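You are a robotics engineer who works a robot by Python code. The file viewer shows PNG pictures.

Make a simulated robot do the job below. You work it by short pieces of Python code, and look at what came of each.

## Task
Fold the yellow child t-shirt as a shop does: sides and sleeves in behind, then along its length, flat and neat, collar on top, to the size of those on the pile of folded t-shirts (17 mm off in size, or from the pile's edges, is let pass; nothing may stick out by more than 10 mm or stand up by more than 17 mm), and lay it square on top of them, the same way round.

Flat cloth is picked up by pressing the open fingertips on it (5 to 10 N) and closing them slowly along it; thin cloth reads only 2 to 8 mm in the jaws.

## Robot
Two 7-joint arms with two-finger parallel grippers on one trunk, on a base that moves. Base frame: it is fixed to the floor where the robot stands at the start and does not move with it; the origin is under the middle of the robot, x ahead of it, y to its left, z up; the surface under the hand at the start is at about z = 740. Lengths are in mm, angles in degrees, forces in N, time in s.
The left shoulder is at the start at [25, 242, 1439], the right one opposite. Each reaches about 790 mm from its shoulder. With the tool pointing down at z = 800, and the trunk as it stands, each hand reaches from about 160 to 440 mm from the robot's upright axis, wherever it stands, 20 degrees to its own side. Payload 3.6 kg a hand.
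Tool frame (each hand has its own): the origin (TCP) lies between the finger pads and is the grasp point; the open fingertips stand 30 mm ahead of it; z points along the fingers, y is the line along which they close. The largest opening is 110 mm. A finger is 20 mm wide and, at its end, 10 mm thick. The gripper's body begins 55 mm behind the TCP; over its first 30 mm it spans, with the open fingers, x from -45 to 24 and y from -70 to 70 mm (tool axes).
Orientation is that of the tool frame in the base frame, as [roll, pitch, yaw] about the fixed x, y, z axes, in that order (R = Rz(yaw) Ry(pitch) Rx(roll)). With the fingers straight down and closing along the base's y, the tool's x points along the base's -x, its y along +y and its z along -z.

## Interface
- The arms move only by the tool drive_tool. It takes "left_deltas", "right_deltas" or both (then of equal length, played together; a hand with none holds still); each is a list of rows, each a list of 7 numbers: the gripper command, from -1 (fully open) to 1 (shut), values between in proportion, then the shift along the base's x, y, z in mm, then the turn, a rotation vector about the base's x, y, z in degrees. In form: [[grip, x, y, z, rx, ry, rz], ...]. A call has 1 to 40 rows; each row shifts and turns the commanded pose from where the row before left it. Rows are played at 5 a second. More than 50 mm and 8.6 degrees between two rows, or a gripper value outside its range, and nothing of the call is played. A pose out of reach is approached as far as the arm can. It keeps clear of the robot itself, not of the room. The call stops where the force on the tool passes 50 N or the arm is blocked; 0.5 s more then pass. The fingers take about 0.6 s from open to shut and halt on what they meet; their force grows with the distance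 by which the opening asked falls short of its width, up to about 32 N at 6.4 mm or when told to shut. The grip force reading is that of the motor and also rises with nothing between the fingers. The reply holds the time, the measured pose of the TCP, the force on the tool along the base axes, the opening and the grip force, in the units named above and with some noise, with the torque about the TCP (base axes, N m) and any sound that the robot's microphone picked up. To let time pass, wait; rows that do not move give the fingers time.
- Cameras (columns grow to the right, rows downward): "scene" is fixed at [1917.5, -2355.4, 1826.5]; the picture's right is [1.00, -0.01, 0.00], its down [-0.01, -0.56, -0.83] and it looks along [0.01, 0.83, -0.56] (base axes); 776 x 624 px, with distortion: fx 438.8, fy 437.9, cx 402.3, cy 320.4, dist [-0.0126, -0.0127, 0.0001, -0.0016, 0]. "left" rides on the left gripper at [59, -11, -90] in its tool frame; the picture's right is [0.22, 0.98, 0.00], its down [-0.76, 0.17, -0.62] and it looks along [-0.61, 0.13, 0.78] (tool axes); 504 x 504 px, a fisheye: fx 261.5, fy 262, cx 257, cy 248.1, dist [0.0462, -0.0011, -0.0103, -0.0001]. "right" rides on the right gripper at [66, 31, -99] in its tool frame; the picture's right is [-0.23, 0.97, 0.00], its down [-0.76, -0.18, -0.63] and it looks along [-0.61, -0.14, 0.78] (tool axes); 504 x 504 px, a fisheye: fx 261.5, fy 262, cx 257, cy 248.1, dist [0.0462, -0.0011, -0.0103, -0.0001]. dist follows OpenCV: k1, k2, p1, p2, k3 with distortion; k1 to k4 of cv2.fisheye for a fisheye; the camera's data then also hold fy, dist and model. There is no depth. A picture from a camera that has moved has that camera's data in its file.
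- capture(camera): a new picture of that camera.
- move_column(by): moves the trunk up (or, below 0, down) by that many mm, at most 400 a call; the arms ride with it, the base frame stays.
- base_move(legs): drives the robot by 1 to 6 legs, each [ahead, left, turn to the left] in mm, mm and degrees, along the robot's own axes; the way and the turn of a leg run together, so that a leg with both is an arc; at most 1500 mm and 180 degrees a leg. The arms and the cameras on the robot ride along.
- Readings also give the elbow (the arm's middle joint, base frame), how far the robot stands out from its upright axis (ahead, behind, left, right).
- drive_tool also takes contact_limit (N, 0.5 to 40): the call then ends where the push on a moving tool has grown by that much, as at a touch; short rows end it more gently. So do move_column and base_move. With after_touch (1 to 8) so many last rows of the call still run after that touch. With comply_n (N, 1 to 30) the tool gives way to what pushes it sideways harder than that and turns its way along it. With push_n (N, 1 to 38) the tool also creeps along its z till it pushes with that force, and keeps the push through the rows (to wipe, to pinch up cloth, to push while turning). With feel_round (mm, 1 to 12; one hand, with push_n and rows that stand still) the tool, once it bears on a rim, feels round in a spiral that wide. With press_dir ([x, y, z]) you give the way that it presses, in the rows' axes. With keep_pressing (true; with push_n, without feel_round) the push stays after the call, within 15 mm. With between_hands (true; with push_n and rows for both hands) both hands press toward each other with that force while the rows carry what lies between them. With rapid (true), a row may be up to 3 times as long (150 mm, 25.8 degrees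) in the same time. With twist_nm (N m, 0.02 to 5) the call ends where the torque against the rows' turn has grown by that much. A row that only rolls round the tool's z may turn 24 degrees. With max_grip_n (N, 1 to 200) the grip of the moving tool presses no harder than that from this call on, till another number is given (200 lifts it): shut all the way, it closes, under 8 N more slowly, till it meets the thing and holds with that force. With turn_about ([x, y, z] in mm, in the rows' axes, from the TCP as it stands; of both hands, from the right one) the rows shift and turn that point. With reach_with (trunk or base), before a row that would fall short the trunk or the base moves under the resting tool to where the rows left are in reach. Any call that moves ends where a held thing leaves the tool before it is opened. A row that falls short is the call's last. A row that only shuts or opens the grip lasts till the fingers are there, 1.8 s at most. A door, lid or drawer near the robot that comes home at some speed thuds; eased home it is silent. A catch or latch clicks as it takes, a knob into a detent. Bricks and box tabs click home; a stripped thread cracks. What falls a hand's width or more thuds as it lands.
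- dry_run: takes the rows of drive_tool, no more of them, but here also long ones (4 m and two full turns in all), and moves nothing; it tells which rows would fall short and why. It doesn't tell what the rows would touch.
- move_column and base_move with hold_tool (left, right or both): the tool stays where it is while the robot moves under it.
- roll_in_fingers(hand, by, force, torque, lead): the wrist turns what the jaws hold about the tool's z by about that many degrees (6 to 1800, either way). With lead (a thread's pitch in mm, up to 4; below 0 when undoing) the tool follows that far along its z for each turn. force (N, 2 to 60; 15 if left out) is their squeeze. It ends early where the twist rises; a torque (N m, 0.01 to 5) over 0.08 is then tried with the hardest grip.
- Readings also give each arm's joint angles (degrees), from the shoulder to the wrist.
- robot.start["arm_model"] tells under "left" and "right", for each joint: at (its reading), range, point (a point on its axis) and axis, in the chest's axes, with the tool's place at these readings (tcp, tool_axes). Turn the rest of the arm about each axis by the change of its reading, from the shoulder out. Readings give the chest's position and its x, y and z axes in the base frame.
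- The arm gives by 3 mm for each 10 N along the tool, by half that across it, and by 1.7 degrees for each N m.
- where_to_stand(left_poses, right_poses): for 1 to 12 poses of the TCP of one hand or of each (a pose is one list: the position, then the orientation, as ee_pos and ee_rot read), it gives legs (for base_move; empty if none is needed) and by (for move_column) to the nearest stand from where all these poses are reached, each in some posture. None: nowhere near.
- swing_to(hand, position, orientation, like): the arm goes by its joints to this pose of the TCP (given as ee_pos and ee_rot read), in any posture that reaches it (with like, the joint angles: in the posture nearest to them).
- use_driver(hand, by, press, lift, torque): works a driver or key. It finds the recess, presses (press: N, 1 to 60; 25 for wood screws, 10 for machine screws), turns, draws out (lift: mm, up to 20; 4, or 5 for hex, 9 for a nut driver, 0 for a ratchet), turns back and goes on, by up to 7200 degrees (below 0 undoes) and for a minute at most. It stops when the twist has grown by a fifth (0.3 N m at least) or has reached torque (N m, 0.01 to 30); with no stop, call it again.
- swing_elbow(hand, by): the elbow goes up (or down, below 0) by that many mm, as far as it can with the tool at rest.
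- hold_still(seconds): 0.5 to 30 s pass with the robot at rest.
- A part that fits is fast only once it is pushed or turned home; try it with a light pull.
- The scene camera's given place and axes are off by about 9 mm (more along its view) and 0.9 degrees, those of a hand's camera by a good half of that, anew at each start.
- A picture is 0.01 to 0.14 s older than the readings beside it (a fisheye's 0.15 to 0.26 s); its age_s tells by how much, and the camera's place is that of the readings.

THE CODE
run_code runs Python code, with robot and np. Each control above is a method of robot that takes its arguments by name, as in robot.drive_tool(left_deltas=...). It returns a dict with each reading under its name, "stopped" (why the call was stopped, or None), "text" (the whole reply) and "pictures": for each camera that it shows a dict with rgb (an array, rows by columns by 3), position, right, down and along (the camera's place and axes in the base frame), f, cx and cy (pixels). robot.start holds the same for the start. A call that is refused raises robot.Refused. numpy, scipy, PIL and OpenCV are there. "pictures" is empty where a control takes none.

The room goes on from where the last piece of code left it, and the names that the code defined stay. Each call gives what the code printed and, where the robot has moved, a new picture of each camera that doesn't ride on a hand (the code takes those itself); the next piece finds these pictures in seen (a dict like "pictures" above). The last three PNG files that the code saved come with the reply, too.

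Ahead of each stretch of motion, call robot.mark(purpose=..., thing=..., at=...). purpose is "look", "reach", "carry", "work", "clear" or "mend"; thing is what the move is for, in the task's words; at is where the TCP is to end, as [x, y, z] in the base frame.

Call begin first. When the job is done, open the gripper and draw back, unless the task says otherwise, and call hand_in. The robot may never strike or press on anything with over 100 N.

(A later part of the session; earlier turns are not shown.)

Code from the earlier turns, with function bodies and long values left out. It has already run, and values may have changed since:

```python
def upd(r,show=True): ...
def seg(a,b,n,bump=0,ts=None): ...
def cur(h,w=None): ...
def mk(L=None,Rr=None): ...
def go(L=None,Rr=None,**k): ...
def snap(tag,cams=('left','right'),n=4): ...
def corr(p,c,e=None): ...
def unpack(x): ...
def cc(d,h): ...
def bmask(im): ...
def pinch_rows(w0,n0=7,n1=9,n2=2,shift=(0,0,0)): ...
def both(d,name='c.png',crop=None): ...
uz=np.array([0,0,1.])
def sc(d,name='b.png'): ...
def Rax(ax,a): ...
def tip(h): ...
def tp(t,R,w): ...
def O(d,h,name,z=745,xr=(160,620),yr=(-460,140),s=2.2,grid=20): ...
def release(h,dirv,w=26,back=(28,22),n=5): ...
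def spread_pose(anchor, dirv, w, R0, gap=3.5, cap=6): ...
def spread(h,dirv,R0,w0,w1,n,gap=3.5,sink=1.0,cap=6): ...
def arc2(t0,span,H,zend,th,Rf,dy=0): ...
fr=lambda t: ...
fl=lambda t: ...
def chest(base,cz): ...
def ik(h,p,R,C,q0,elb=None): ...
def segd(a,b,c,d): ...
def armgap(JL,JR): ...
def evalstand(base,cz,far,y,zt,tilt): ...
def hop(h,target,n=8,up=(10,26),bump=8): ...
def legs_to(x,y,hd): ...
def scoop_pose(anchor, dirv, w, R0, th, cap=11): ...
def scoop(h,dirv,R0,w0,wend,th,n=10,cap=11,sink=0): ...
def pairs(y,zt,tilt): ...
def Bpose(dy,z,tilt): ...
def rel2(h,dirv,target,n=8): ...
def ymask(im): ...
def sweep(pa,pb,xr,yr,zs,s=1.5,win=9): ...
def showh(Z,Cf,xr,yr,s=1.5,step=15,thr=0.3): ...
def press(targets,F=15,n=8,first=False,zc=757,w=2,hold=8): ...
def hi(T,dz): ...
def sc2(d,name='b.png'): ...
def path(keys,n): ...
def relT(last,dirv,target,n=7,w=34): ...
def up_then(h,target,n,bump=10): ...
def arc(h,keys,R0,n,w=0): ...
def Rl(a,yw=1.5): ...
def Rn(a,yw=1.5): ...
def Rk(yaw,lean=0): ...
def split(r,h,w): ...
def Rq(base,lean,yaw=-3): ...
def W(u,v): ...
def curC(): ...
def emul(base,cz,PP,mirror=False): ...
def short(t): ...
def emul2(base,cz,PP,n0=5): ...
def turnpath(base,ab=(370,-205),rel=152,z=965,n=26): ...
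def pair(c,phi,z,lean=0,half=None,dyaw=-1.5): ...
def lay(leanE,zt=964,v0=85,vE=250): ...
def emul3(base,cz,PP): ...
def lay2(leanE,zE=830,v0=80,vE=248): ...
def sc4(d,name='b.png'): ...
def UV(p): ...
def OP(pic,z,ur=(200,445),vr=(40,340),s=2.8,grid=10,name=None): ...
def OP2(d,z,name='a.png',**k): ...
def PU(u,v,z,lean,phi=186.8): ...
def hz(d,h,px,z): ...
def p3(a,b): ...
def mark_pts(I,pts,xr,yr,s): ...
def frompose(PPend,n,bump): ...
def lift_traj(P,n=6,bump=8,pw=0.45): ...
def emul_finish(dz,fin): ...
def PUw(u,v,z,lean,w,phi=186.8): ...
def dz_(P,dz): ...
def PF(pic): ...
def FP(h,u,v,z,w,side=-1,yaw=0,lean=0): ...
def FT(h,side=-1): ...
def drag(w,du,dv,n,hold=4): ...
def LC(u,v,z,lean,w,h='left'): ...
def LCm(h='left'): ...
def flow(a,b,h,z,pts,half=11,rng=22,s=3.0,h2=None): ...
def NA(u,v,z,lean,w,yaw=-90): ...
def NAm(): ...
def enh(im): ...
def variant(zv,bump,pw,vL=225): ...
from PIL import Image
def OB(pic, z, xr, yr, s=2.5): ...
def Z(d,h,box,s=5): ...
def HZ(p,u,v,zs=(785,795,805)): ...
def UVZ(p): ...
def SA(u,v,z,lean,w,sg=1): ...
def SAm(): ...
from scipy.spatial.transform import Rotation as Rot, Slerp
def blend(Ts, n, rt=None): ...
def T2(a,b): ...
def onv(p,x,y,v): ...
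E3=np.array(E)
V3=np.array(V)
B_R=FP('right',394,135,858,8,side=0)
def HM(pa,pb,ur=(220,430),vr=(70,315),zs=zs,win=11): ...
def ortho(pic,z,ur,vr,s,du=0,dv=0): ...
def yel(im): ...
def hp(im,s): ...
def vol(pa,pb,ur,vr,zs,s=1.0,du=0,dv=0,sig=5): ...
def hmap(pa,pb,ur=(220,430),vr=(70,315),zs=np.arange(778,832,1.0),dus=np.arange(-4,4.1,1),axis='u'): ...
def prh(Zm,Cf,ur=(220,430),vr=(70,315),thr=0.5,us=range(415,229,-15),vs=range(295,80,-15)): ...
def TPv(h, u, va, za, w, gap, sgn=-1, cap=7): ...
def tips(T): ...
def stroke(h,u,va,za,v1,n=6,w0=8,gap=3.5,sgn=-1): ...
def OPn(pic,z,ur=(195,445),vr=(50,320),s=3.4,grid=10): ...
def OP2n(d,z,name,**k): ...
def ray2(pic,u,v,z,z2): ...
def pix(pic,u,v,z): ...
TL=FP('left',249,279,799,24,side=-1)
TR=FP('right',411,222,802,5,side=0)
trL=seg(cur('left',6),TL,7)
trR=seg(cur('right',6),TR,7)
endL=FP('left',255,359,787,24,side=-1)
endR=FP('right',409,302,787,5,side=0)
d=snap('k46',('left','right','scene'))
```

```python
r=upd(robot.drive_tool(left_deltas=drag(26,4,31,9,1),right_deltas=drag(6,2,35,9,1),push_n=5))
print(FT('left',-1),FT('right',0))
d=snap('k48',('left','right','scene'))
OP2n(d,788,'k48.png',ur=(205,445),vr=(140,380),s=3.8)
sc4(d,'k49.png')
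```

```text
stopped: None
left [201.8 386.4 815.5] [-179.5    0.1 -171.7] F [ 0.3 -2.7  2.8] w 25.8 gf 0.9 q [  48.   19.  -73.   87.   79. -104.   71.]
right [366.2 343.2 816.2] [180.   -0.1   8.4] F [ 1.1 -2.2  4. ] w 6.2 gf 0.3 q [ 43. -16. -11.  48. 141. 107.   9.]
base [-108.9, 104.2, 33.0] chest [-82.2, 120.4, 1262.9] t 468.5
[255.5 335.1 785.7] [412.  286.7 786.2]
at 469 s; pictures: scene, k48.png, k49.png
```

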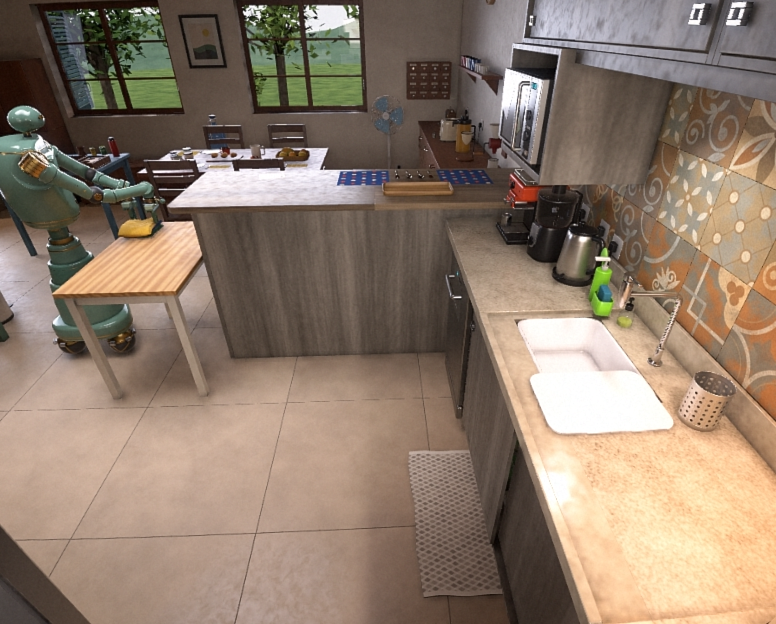

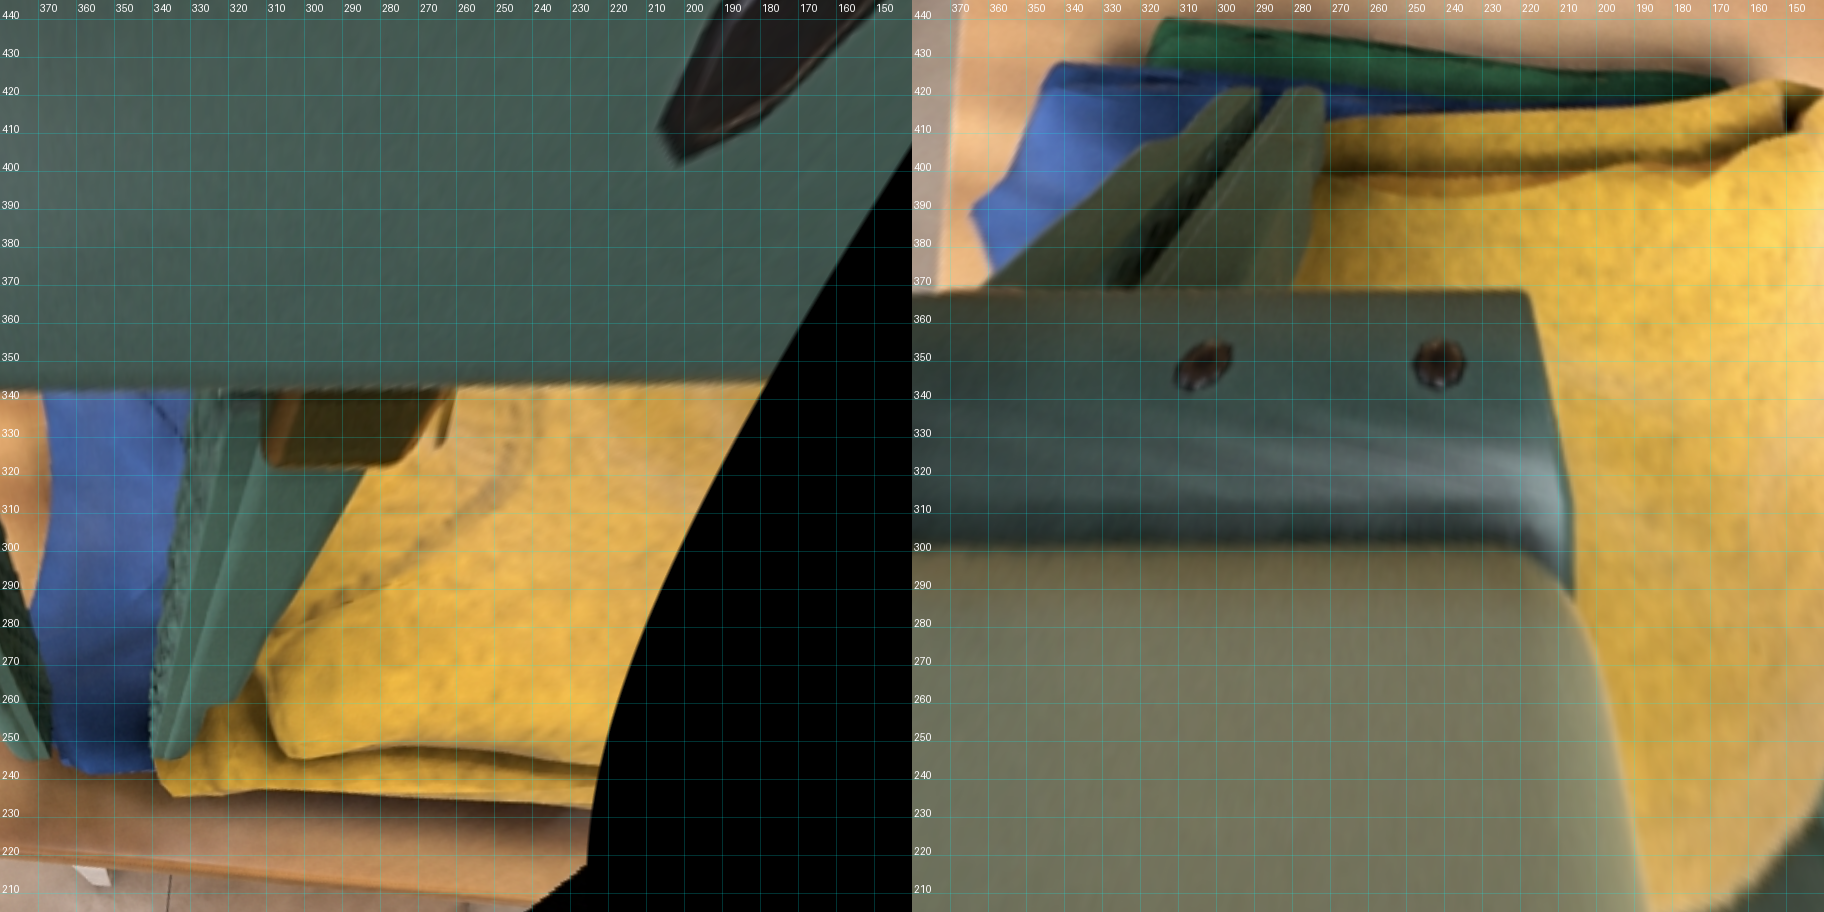

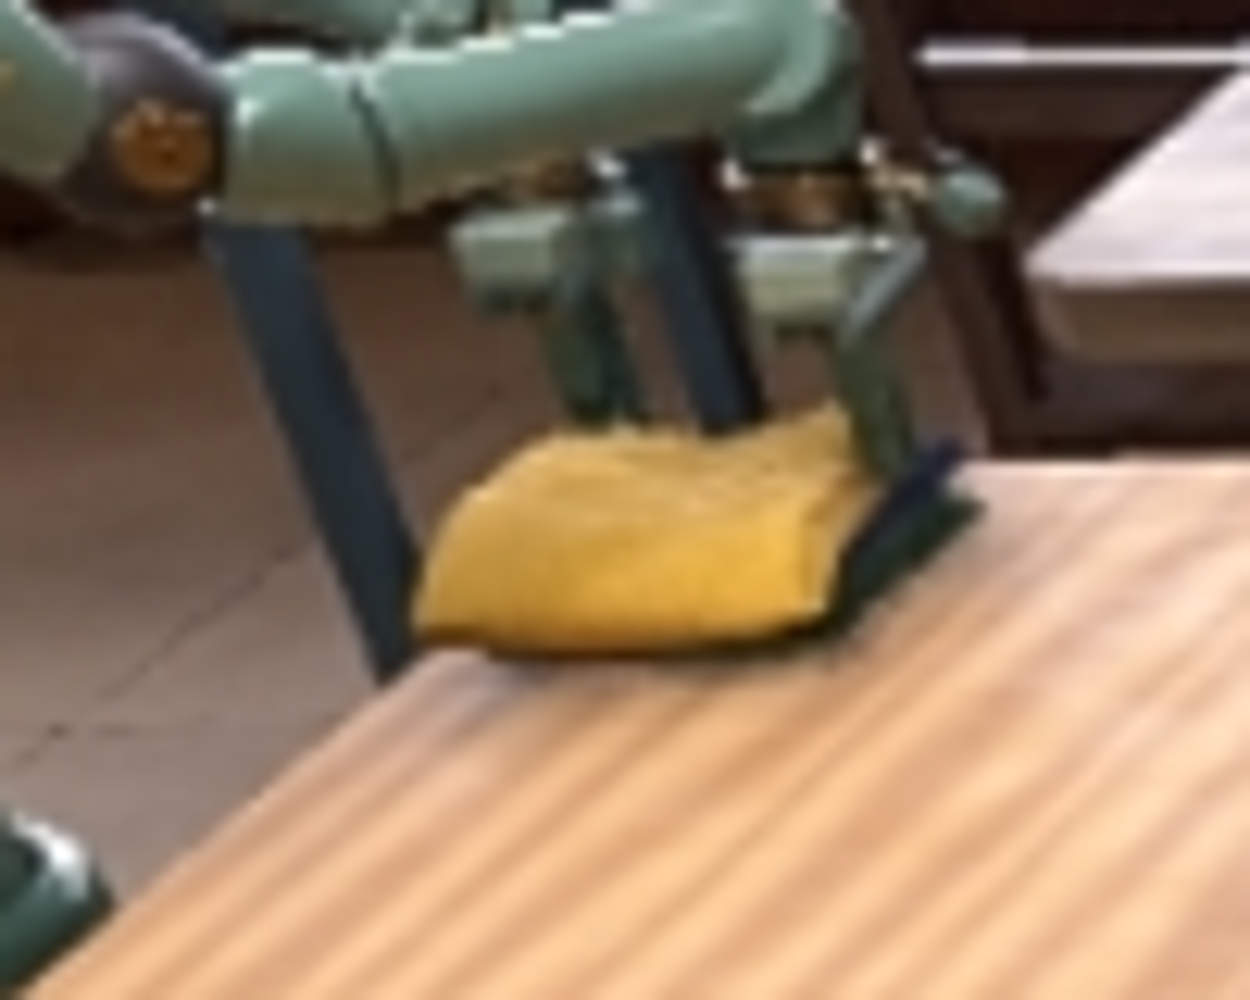

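```python
Image.fromarray(np.hstack([d['left']['rgb'],d['right']['rgb']]).astype(np.uint8)).resize((2016,1008),Image.BICUBIC).crop((0,100,2016,750)).save('k50.png')
```

```text
at 469 s; pictures: none, as the robot has not moved
```

View /workdir/runs/start0/k50.png

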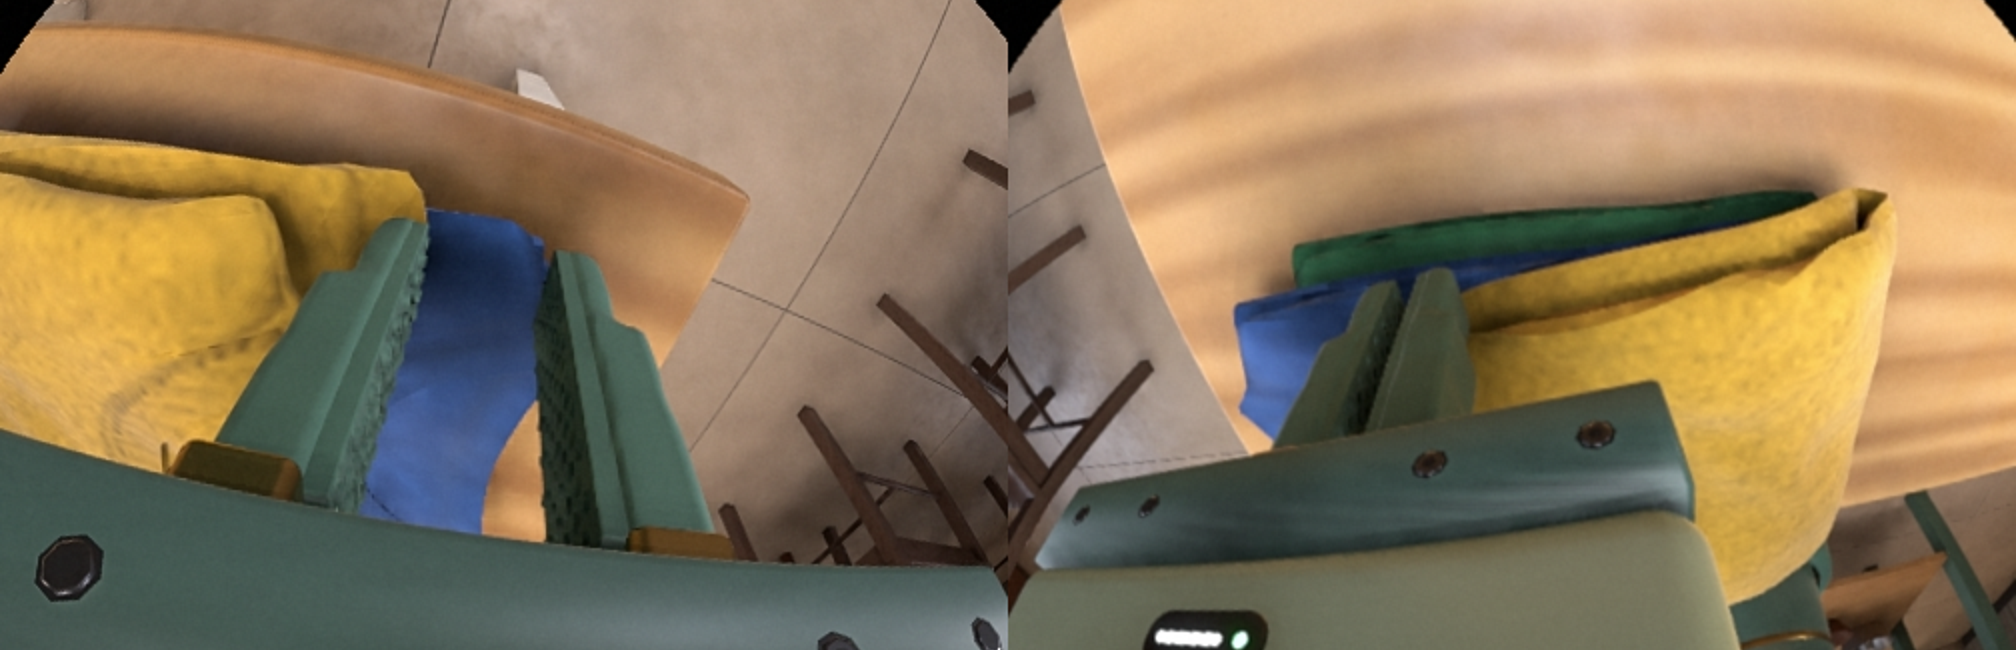

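```python
robot.mark(purpose='mend',thing='yellow t-shirt: new hold at the far corner of the hem',at=[float(x) for x in FP('right',408,345,830,30,side=-1)[0]])
cr=cur('right',6)
T=FP('right',412,345,832,30,side=-1)
tr=blend([cr,(cr[0]+25*uz+3*E3+3*V3,cr[1],8),T],7)
print(short(robot.dry_run(**mk(Rr=tr))['text']))
r=go(Rr=tr)
d=snap('k51')
OP2n(d,788,'k51.png',ur=(205,445),vr=(130,380),s=3.7)
```

```text
r[7] (1 is at the shoulder) 8.0
stopped: None
left [201.9 387.2 815.6] [-179.5    0.  -171.7] F [-0.9 -2.6  3.5] w 25.8 gf 0.3 q [  48.   19.  -73.   87.   79. -104.   71.]
right [356.1 413.8 860.5] [179.9   0.    8.1] F [ 0.8  0.1 -0.2] w 30.2 gf 0.0 q [ 66. -23. -11.  13. 152.  91.  24.]
base [-108.9, 104.2, 33.0] chest [-81.8, 120.7, 1261.8] t 470.5
at 470 s; pictures: scene, k51.png
```

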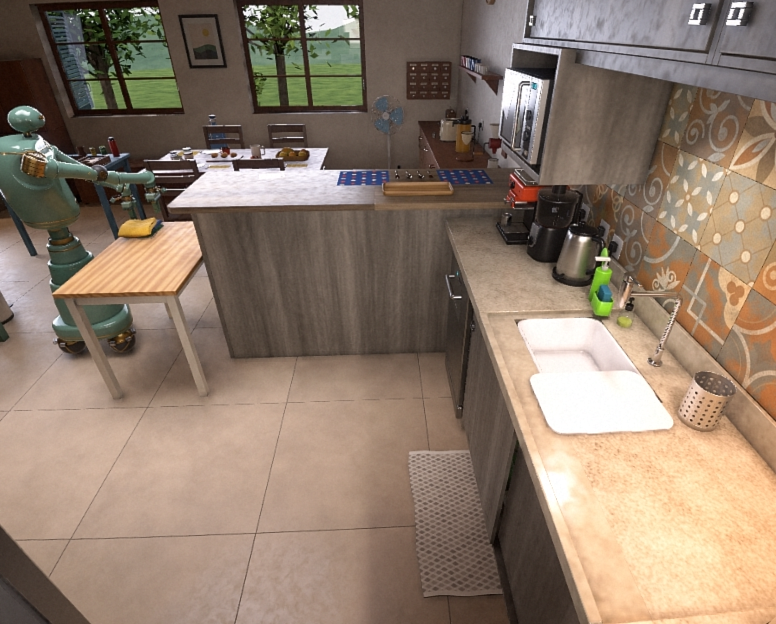

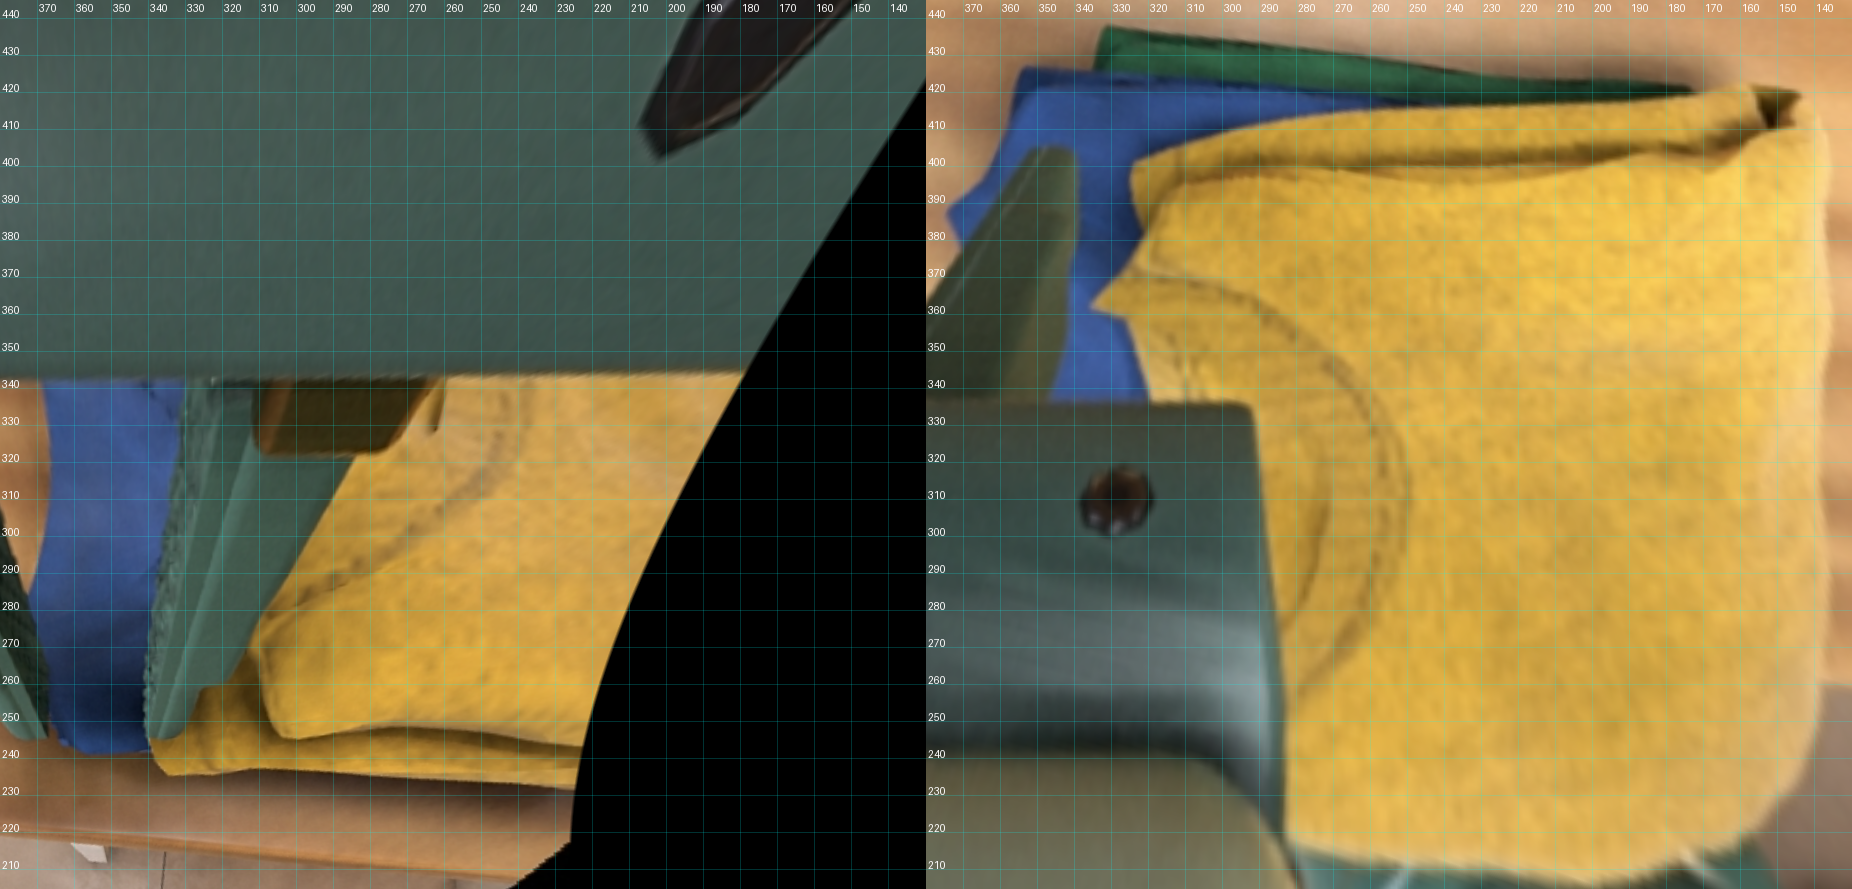

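```python
def VU(u,v,z,w,lean=0):
    # left hand upright, closing along u, middle between the fingertips at (u,v,z); lean toward +v
    R=SA(u,v,z,0,w,1)[1]
    R=Rot.from_rotvec(-np.radians(lean)*E3).as_matrix()@R
    return (np.r_[W(u,v)[:2],z]-30*R[:,2],R,w)
print(np.round(VU(330,400,800,60,10)[1][:,2]@np.c_[E3,V3,uz],2))
cl=cur('left',26); cr=cur('right',30)
TL=VU(330,401,800,64)
n=19
trL=blend([cl,(cl[0]+30*uz,cl[1],28),VU(300,392,835,55),TL],n)
trR=blend([cr,FP('right',402,250,856,16,side=0),B_R],12); trR+=[trR[-1]]*(n-12)
rows=np.array(mk(L=trL)['left_deltas']); print(np.linalg.norm(rows[:,1:4],axis=1).max(),np.linalg.norm(rows[:,4:],axis=1).max())
rows=np.array(mk(Rr=trR)['right_deltas']); print(np.linalg.norm(rows[:,1:4],axis=1).max())
ex=seg(TL,VU(330,401,749,64),3)+seg(VU(330,401,749,64),VU(325,290,749,64),5)
print(short(robot.dry_run(**mk(L=trL+ex,Rr=trR+[trR[-1]]*8))['text']))
```

```text
[ 0.  -0.2 -1. ]
14.403910723446748 8.027585220940756
23.710406486745825
OK
at 470 s; pictures: scene
```

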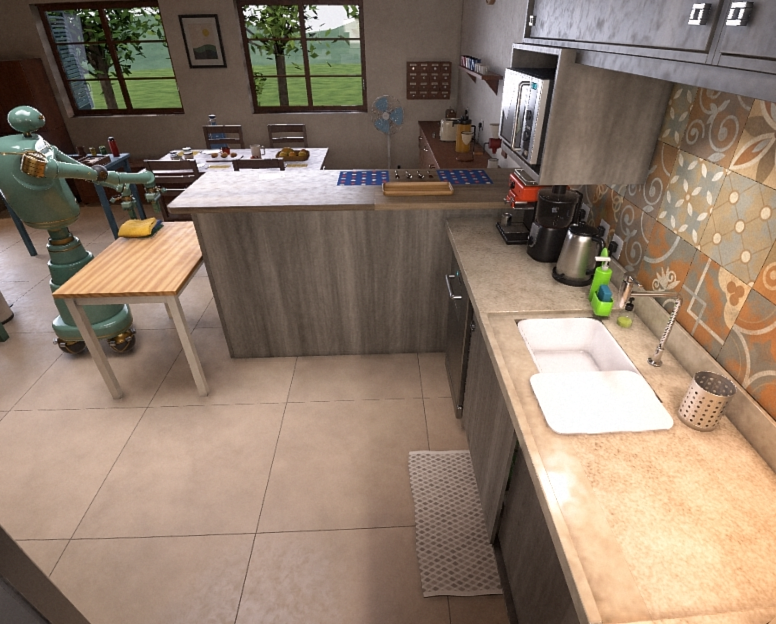

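```python
robot.mark(purpose='mend',thing='pile of folded t-shirts: get behind it to push it back',at=[float(x) for x in VU(330,401,749,64)[0]])
r=go(L=trL,Rr=trR)
d=snap('k52',('left','right','scene'))
dP0=d
OP2n(d,775,'k52.png',ur=(195,455),vr=(110,430),s=2.9)
Image.fromarray(np.asarray(d['left']['rgb']).astype(np.uint8)).resize((1260,1260),Image.BICUBIC).save('k53.png')
```

```text
stopped: None
left [269.  446.  827.5] [179.9   0.   98.3] F [-0.6 -0.7 -0.2] w 63.8 gf 0.1 q [ 57.  12. -71.  65.  83. -98. -35.]
right [370.5 190.  887.8] [-179.8   -0.1    8.2] F [ 0.8  0.2 -0.4] w 8.7 gf 0.0 q [ 29.  14. -24.  98. 144. 147.  -7.]
base [-108.9, 104.2, 33.0] chest [-81.7, 121.0, 1262.1] t 474.6
at 475 s; pictures: scene, k52.png, k53.png
```

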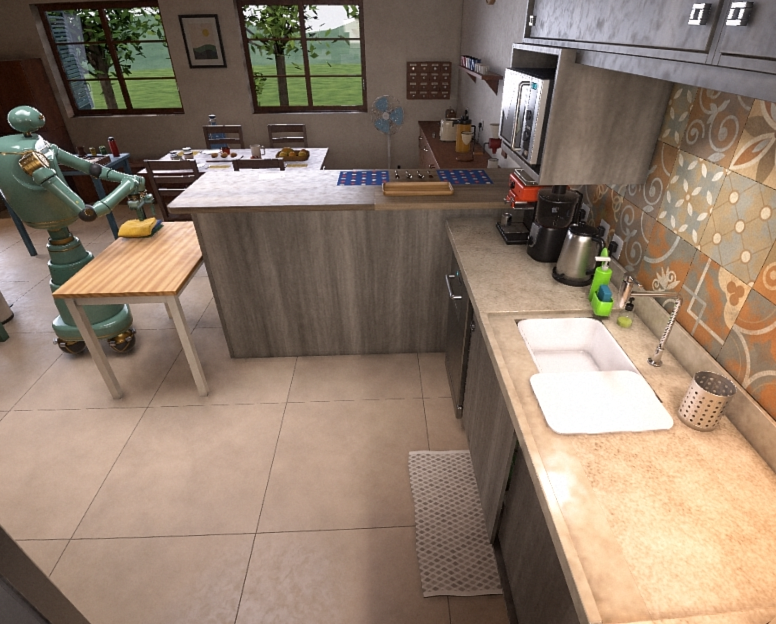

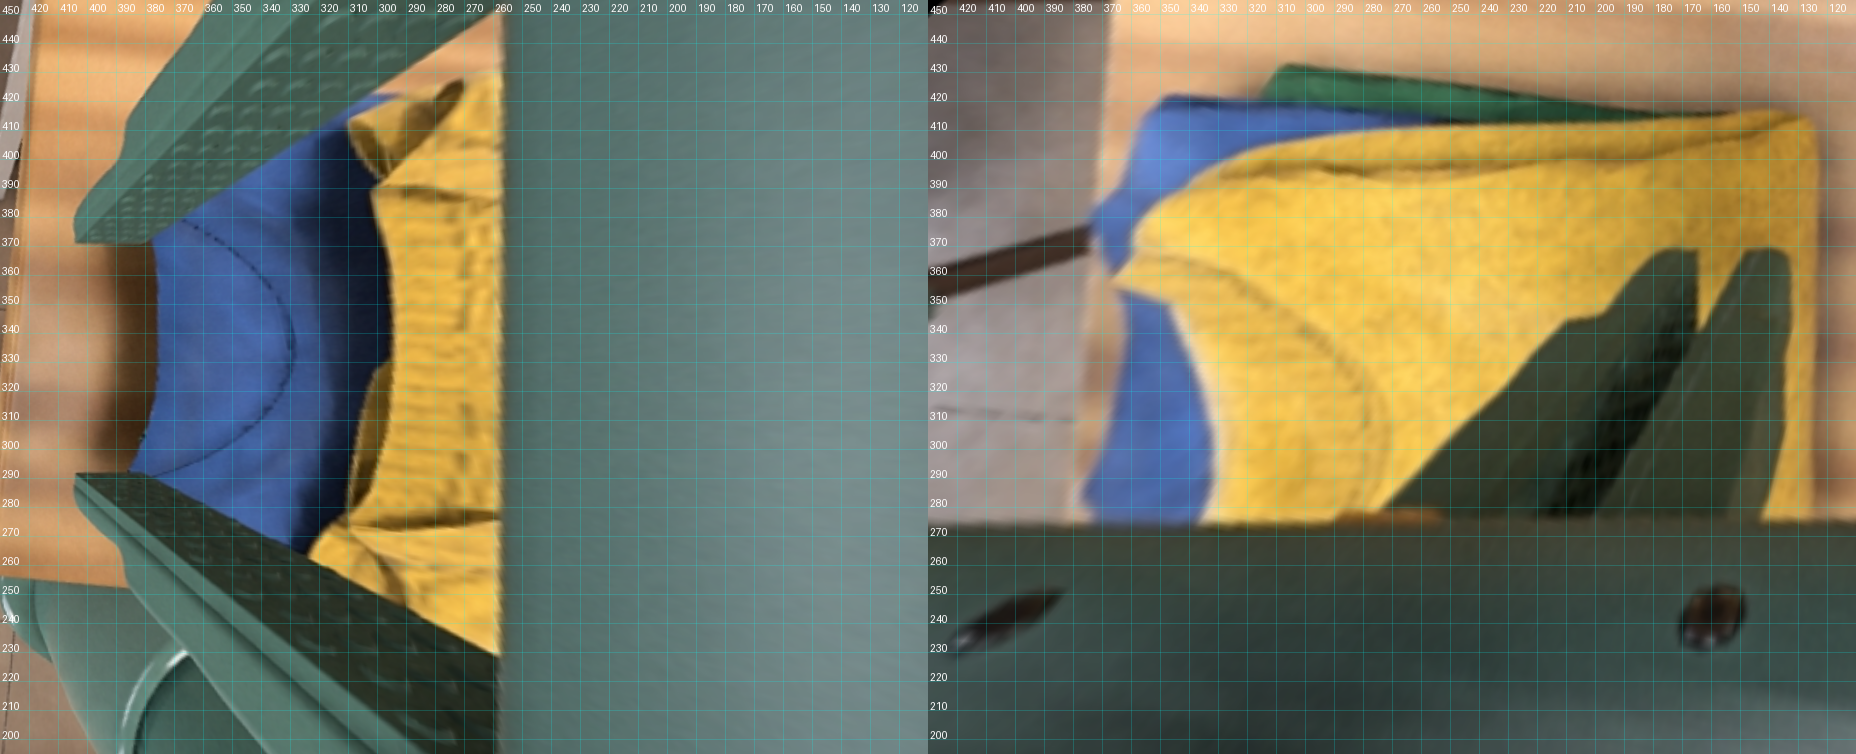

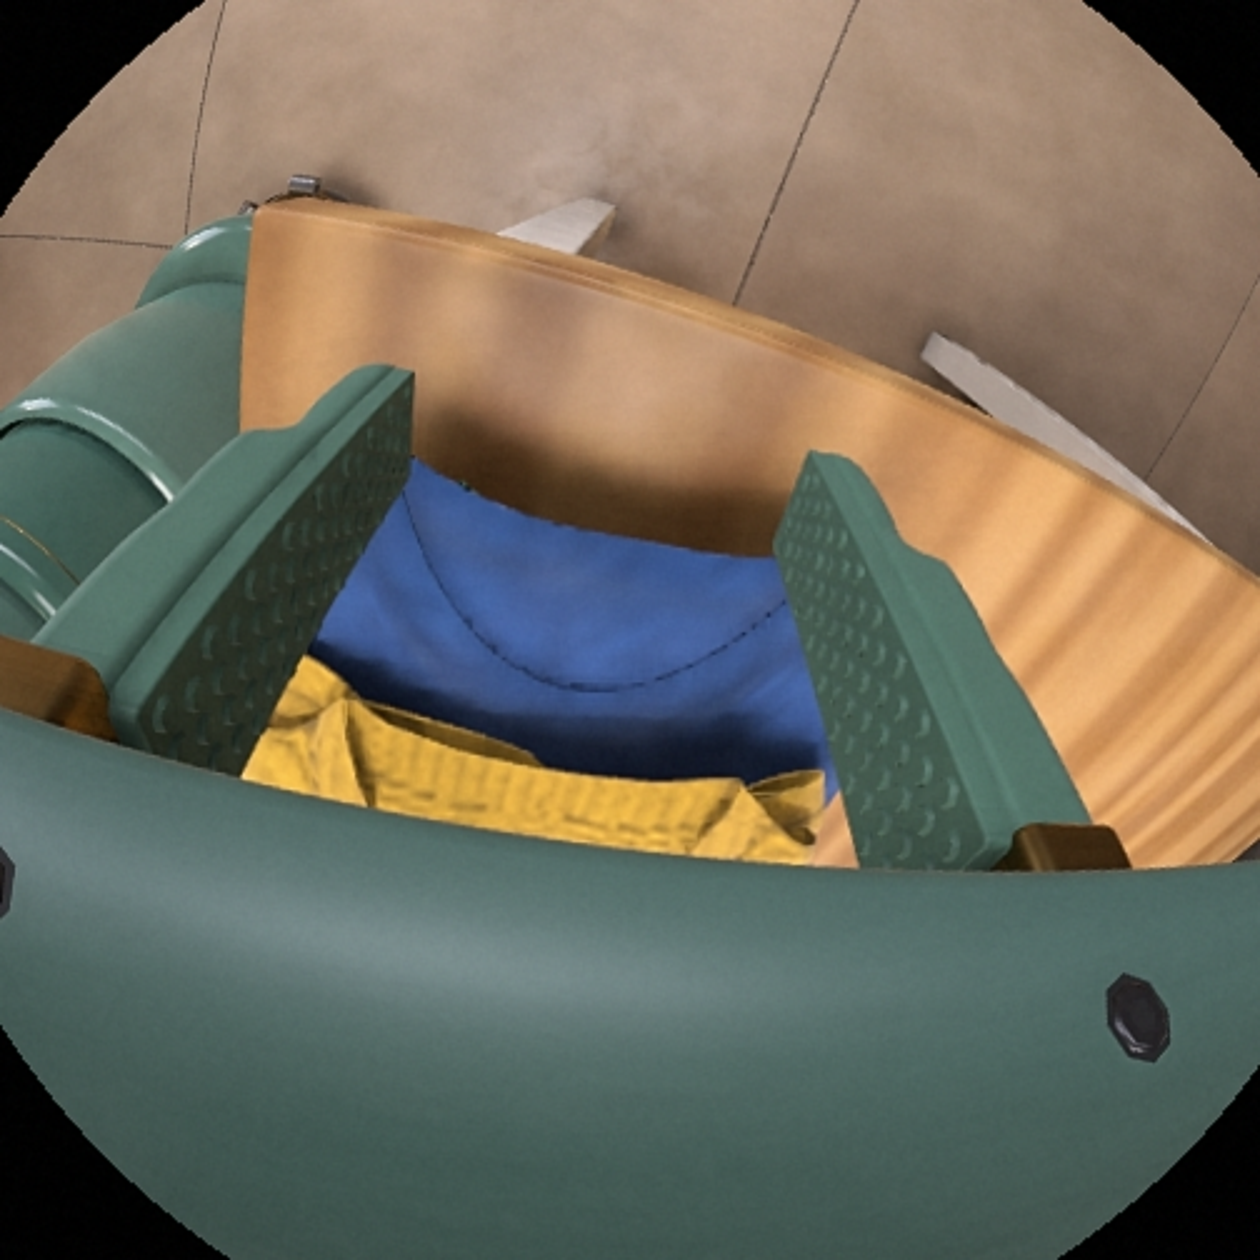

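```python
robot.mark(purpose='mend',thing='pile of folded t-shirts: push it back to its place',at=[float(x) for x in VU(325,310,750,64)[0]])
r=go(L=seg(cur('left',64),VU(330,404,765,64),4))
r=go(L=seg(cur('left',64),VU(330,402,749.5,64),3),contact_limit=4)
if r['stopped'] is None:
    a=cur('left',64); b=VU(328,355,749.5,64)
    r=go(L=seg(a,b,10,ts=np.arange(1,11)/10),contact_limit=8)
d=snap('k54',('left','right','scene'))
OP2n(d,775,'k54.png',ur=(195,455),vr=(70,390),s=2.9)
sc4(d,'k55.png')
```

```text
stopped: None
left [268.2 446.9 795.9] [179.8   0.   98.3] F [-0.4 -0.6  0. ] w 63.8 gf 0.0 q [ 55.  10. -72.  59.  79. -92. -40.]
right [370.4 190.  887.8] [-179.8   -0.1    8.2] F [ 0.7  0.2 -0.4] w 8.7 gf 0.1 q [ 29.  14. -24.  98. 144. 147.  -7.]
base [-108.9, 104.2, 33.0] chest [-81.8, 121.0, 1262.2] t 475.9
stopped: None
left [268.3 445.2 779. ] [179.7   0.   98.3] F [ 0.2  0.1 -0.1] w 63.8 gf 0.0 q [ 54.   8. -72.  55.  77. -89. -43.]
right [370.4 190.  887.8] [-179.8   -0.1    8.2] F [ 0.9  0.4 -0.4] w 8.7 gf 0.1 q [ 29.  14. -24.  98. 144. 147.  -7.]
base [-108.9, 104.2, 33.0] chest [-81.8, 121.0, 1262.2] t 477.0
stopped: None
left [273.7 398.9 779.6] [-179.7   -0.2   98.3] F [0.5 1.2 1.2] w 63.8 gf 0.2 q [ 53.   4. -73.  56.  75. -91. -37.]
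right [370.4 190.  887.8] [-179.8   -0.1    8.2] F [ 0.8  0.3 -0.3] w 8.7 gf 0.2 q [ 29.  14. -24.  98. 144. 147.  -7.]
base [-108.9, 104.2, 33.0] chest [-81.8, 121.0, 1262.2] t 479.5
at 480 s; pictures: scene, k54.png, k55.png
```

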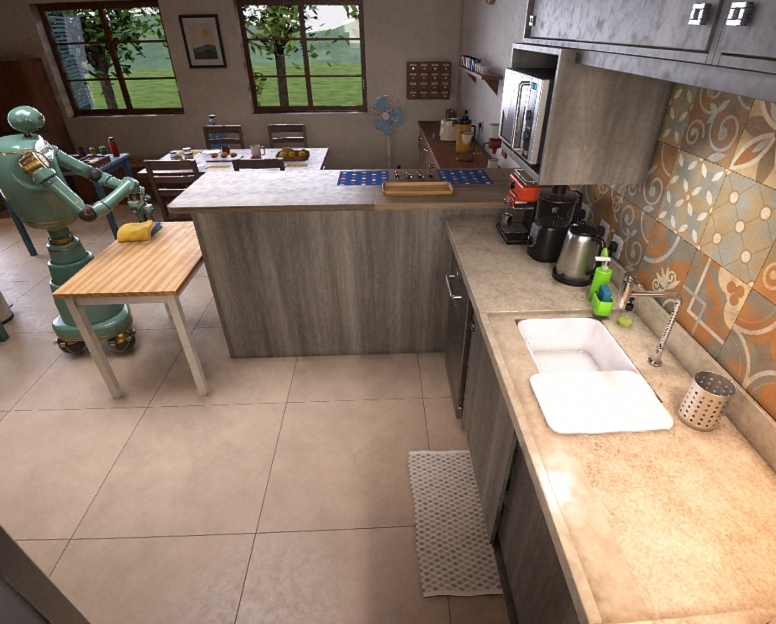

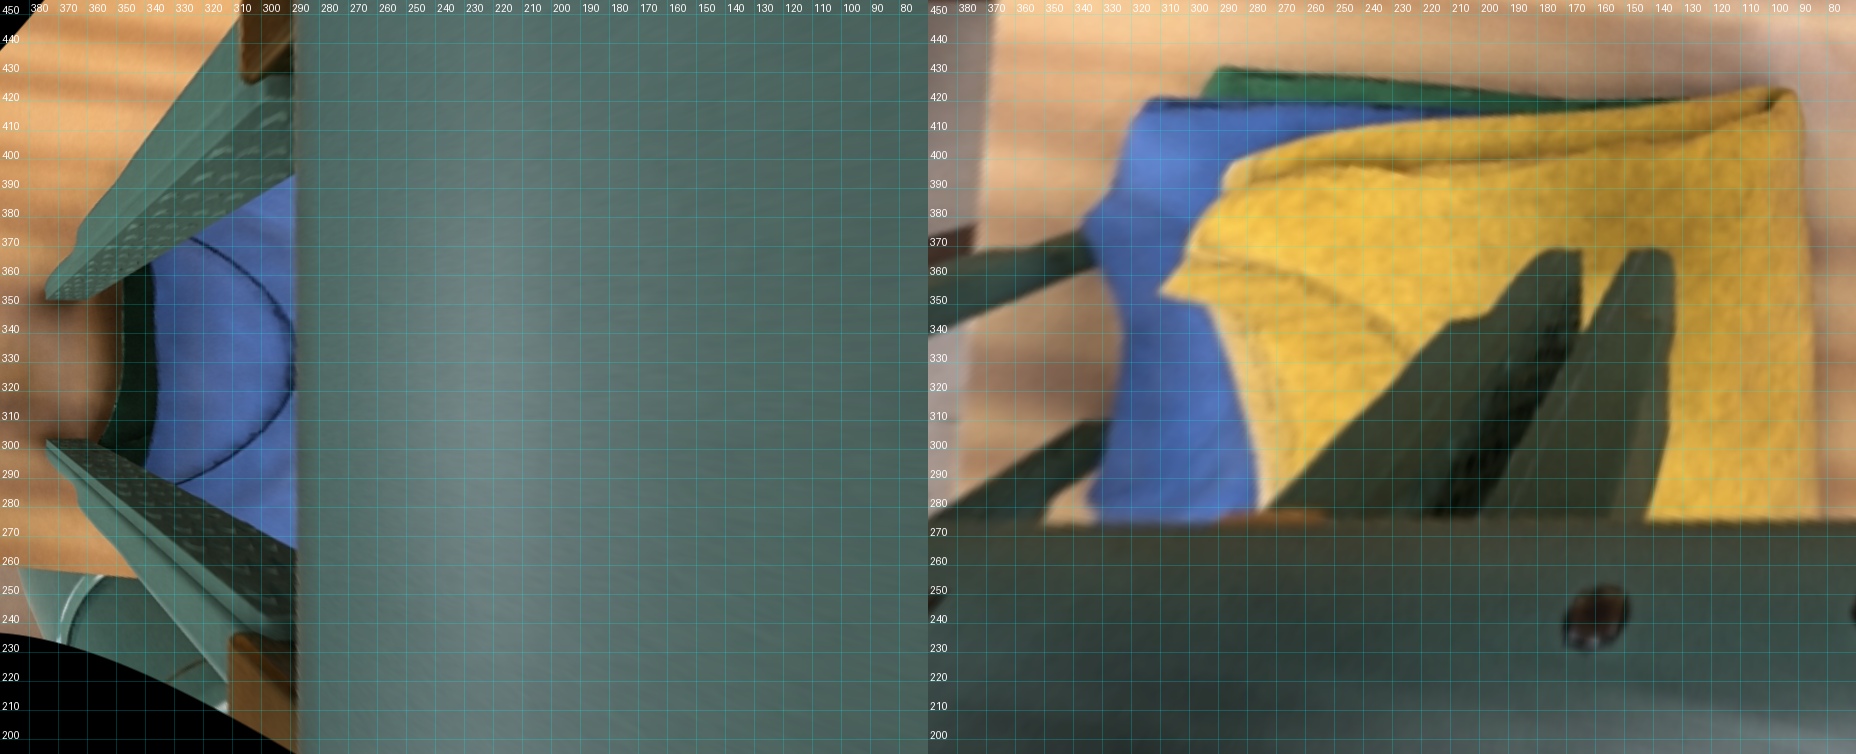

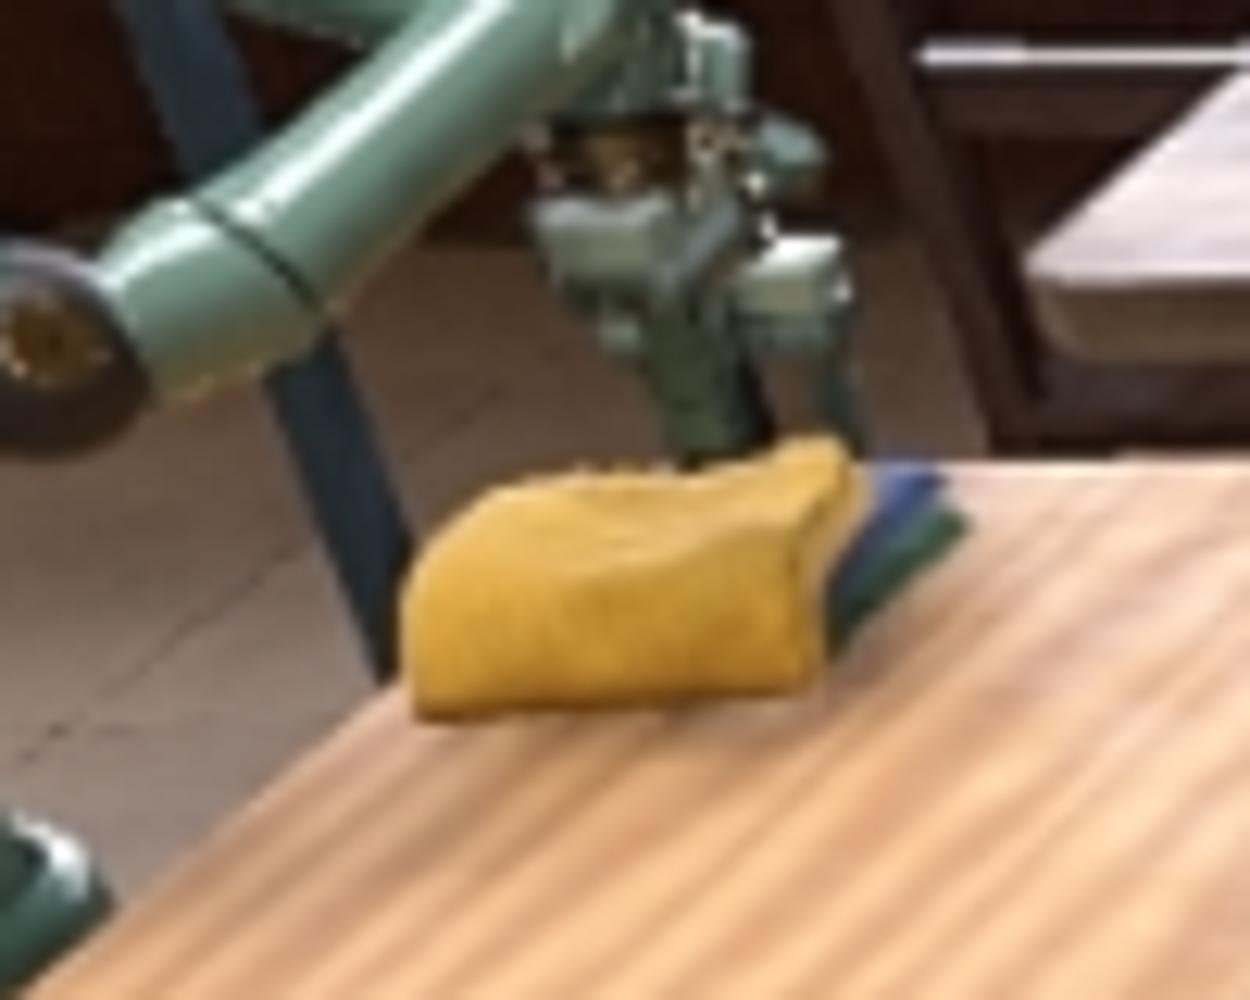

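```python
cl=cur('left',64)
TL=VU(262,290,880,20)
trL=blend([cl,VU(327,362,760,64),VU(320,360,810,55),TL],11)
TR=FP('right',392,250,858,8,side=0)
trR=seg(cur('right',8),TR,11)
print(short(robot.dry_run(**mk(L=trL,Rr=trR))['text']))
```

```text
OK
at 480 s; pictures: scene
```

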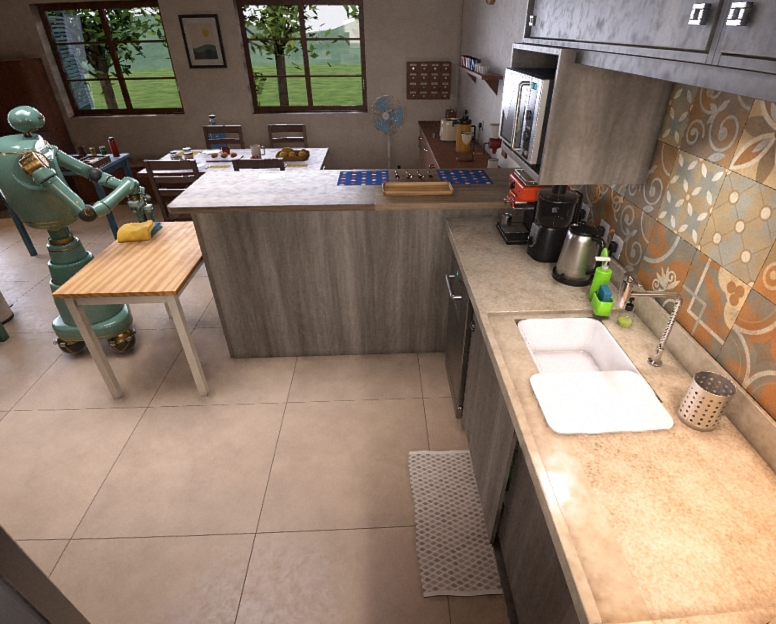

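```python
TL=FP('left',246,270,862,26,side=-1)
n=19
trL=blend([cl,VU(327,362,760,64),VU(318,358,815,55),TL],n)
TR=FP('right',398,255,858,8,side=0)
trR=[cur('right',8)]*7+seg(cur('right',8),TR,12)
rows=np.array(mk(L=trL)['left_deltas']); print(np.linalg.norm(rows[:,1:4],axis=1).max(),np.linalg.norm(rows[:,4:],axis=1).max())
t=short(robot.dry_run(**mk(L=trL,Rr=trR))['text']); print(t)
robot.mark(purpose='mend',thing='yellow t-shirt: reach the corners of its hem',at=[float(x) for x in TL[0]])
if t=='OK':
    r=go(L=trL,Rr=trR)
    d=snap('k56',('left','right','scene'))
    OP2n(d,788,'k56.png',ur=(195,455),vr=(60,360),s=3.1)
    Image.fromarray(np.hstack([d['left']['rgb'],d['right']['rgb']]).astype(np.uint8)).resize((2016,1008),Image.BICUBIC).crop((0,100,2016,700)).save('k57.png')
```

```text
18.147129608683123 7.681960034712873
OK
stopped: None
left [201.2 320.2 892. ] [ 179.8    0.1 -171.9] F [-0.1 -0.3  0. ] w 25.8 gf 0.1 q [  56.   14.  -78.   98.   92. -117.   93.]
right [357.4 310.1 888. ] [-179.9    0.     8.3] F [ 0.6  0.3 -0.3] w 8.7 gf 0.1 q [ 40.  -4. -26.  74. 140. 136.   1.]
base [-108.9, 104.2, 33.0] chest [-82.0, 120.9, 1263.4] t 484.1
at 484 s; pictures: scene, k56.png
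```

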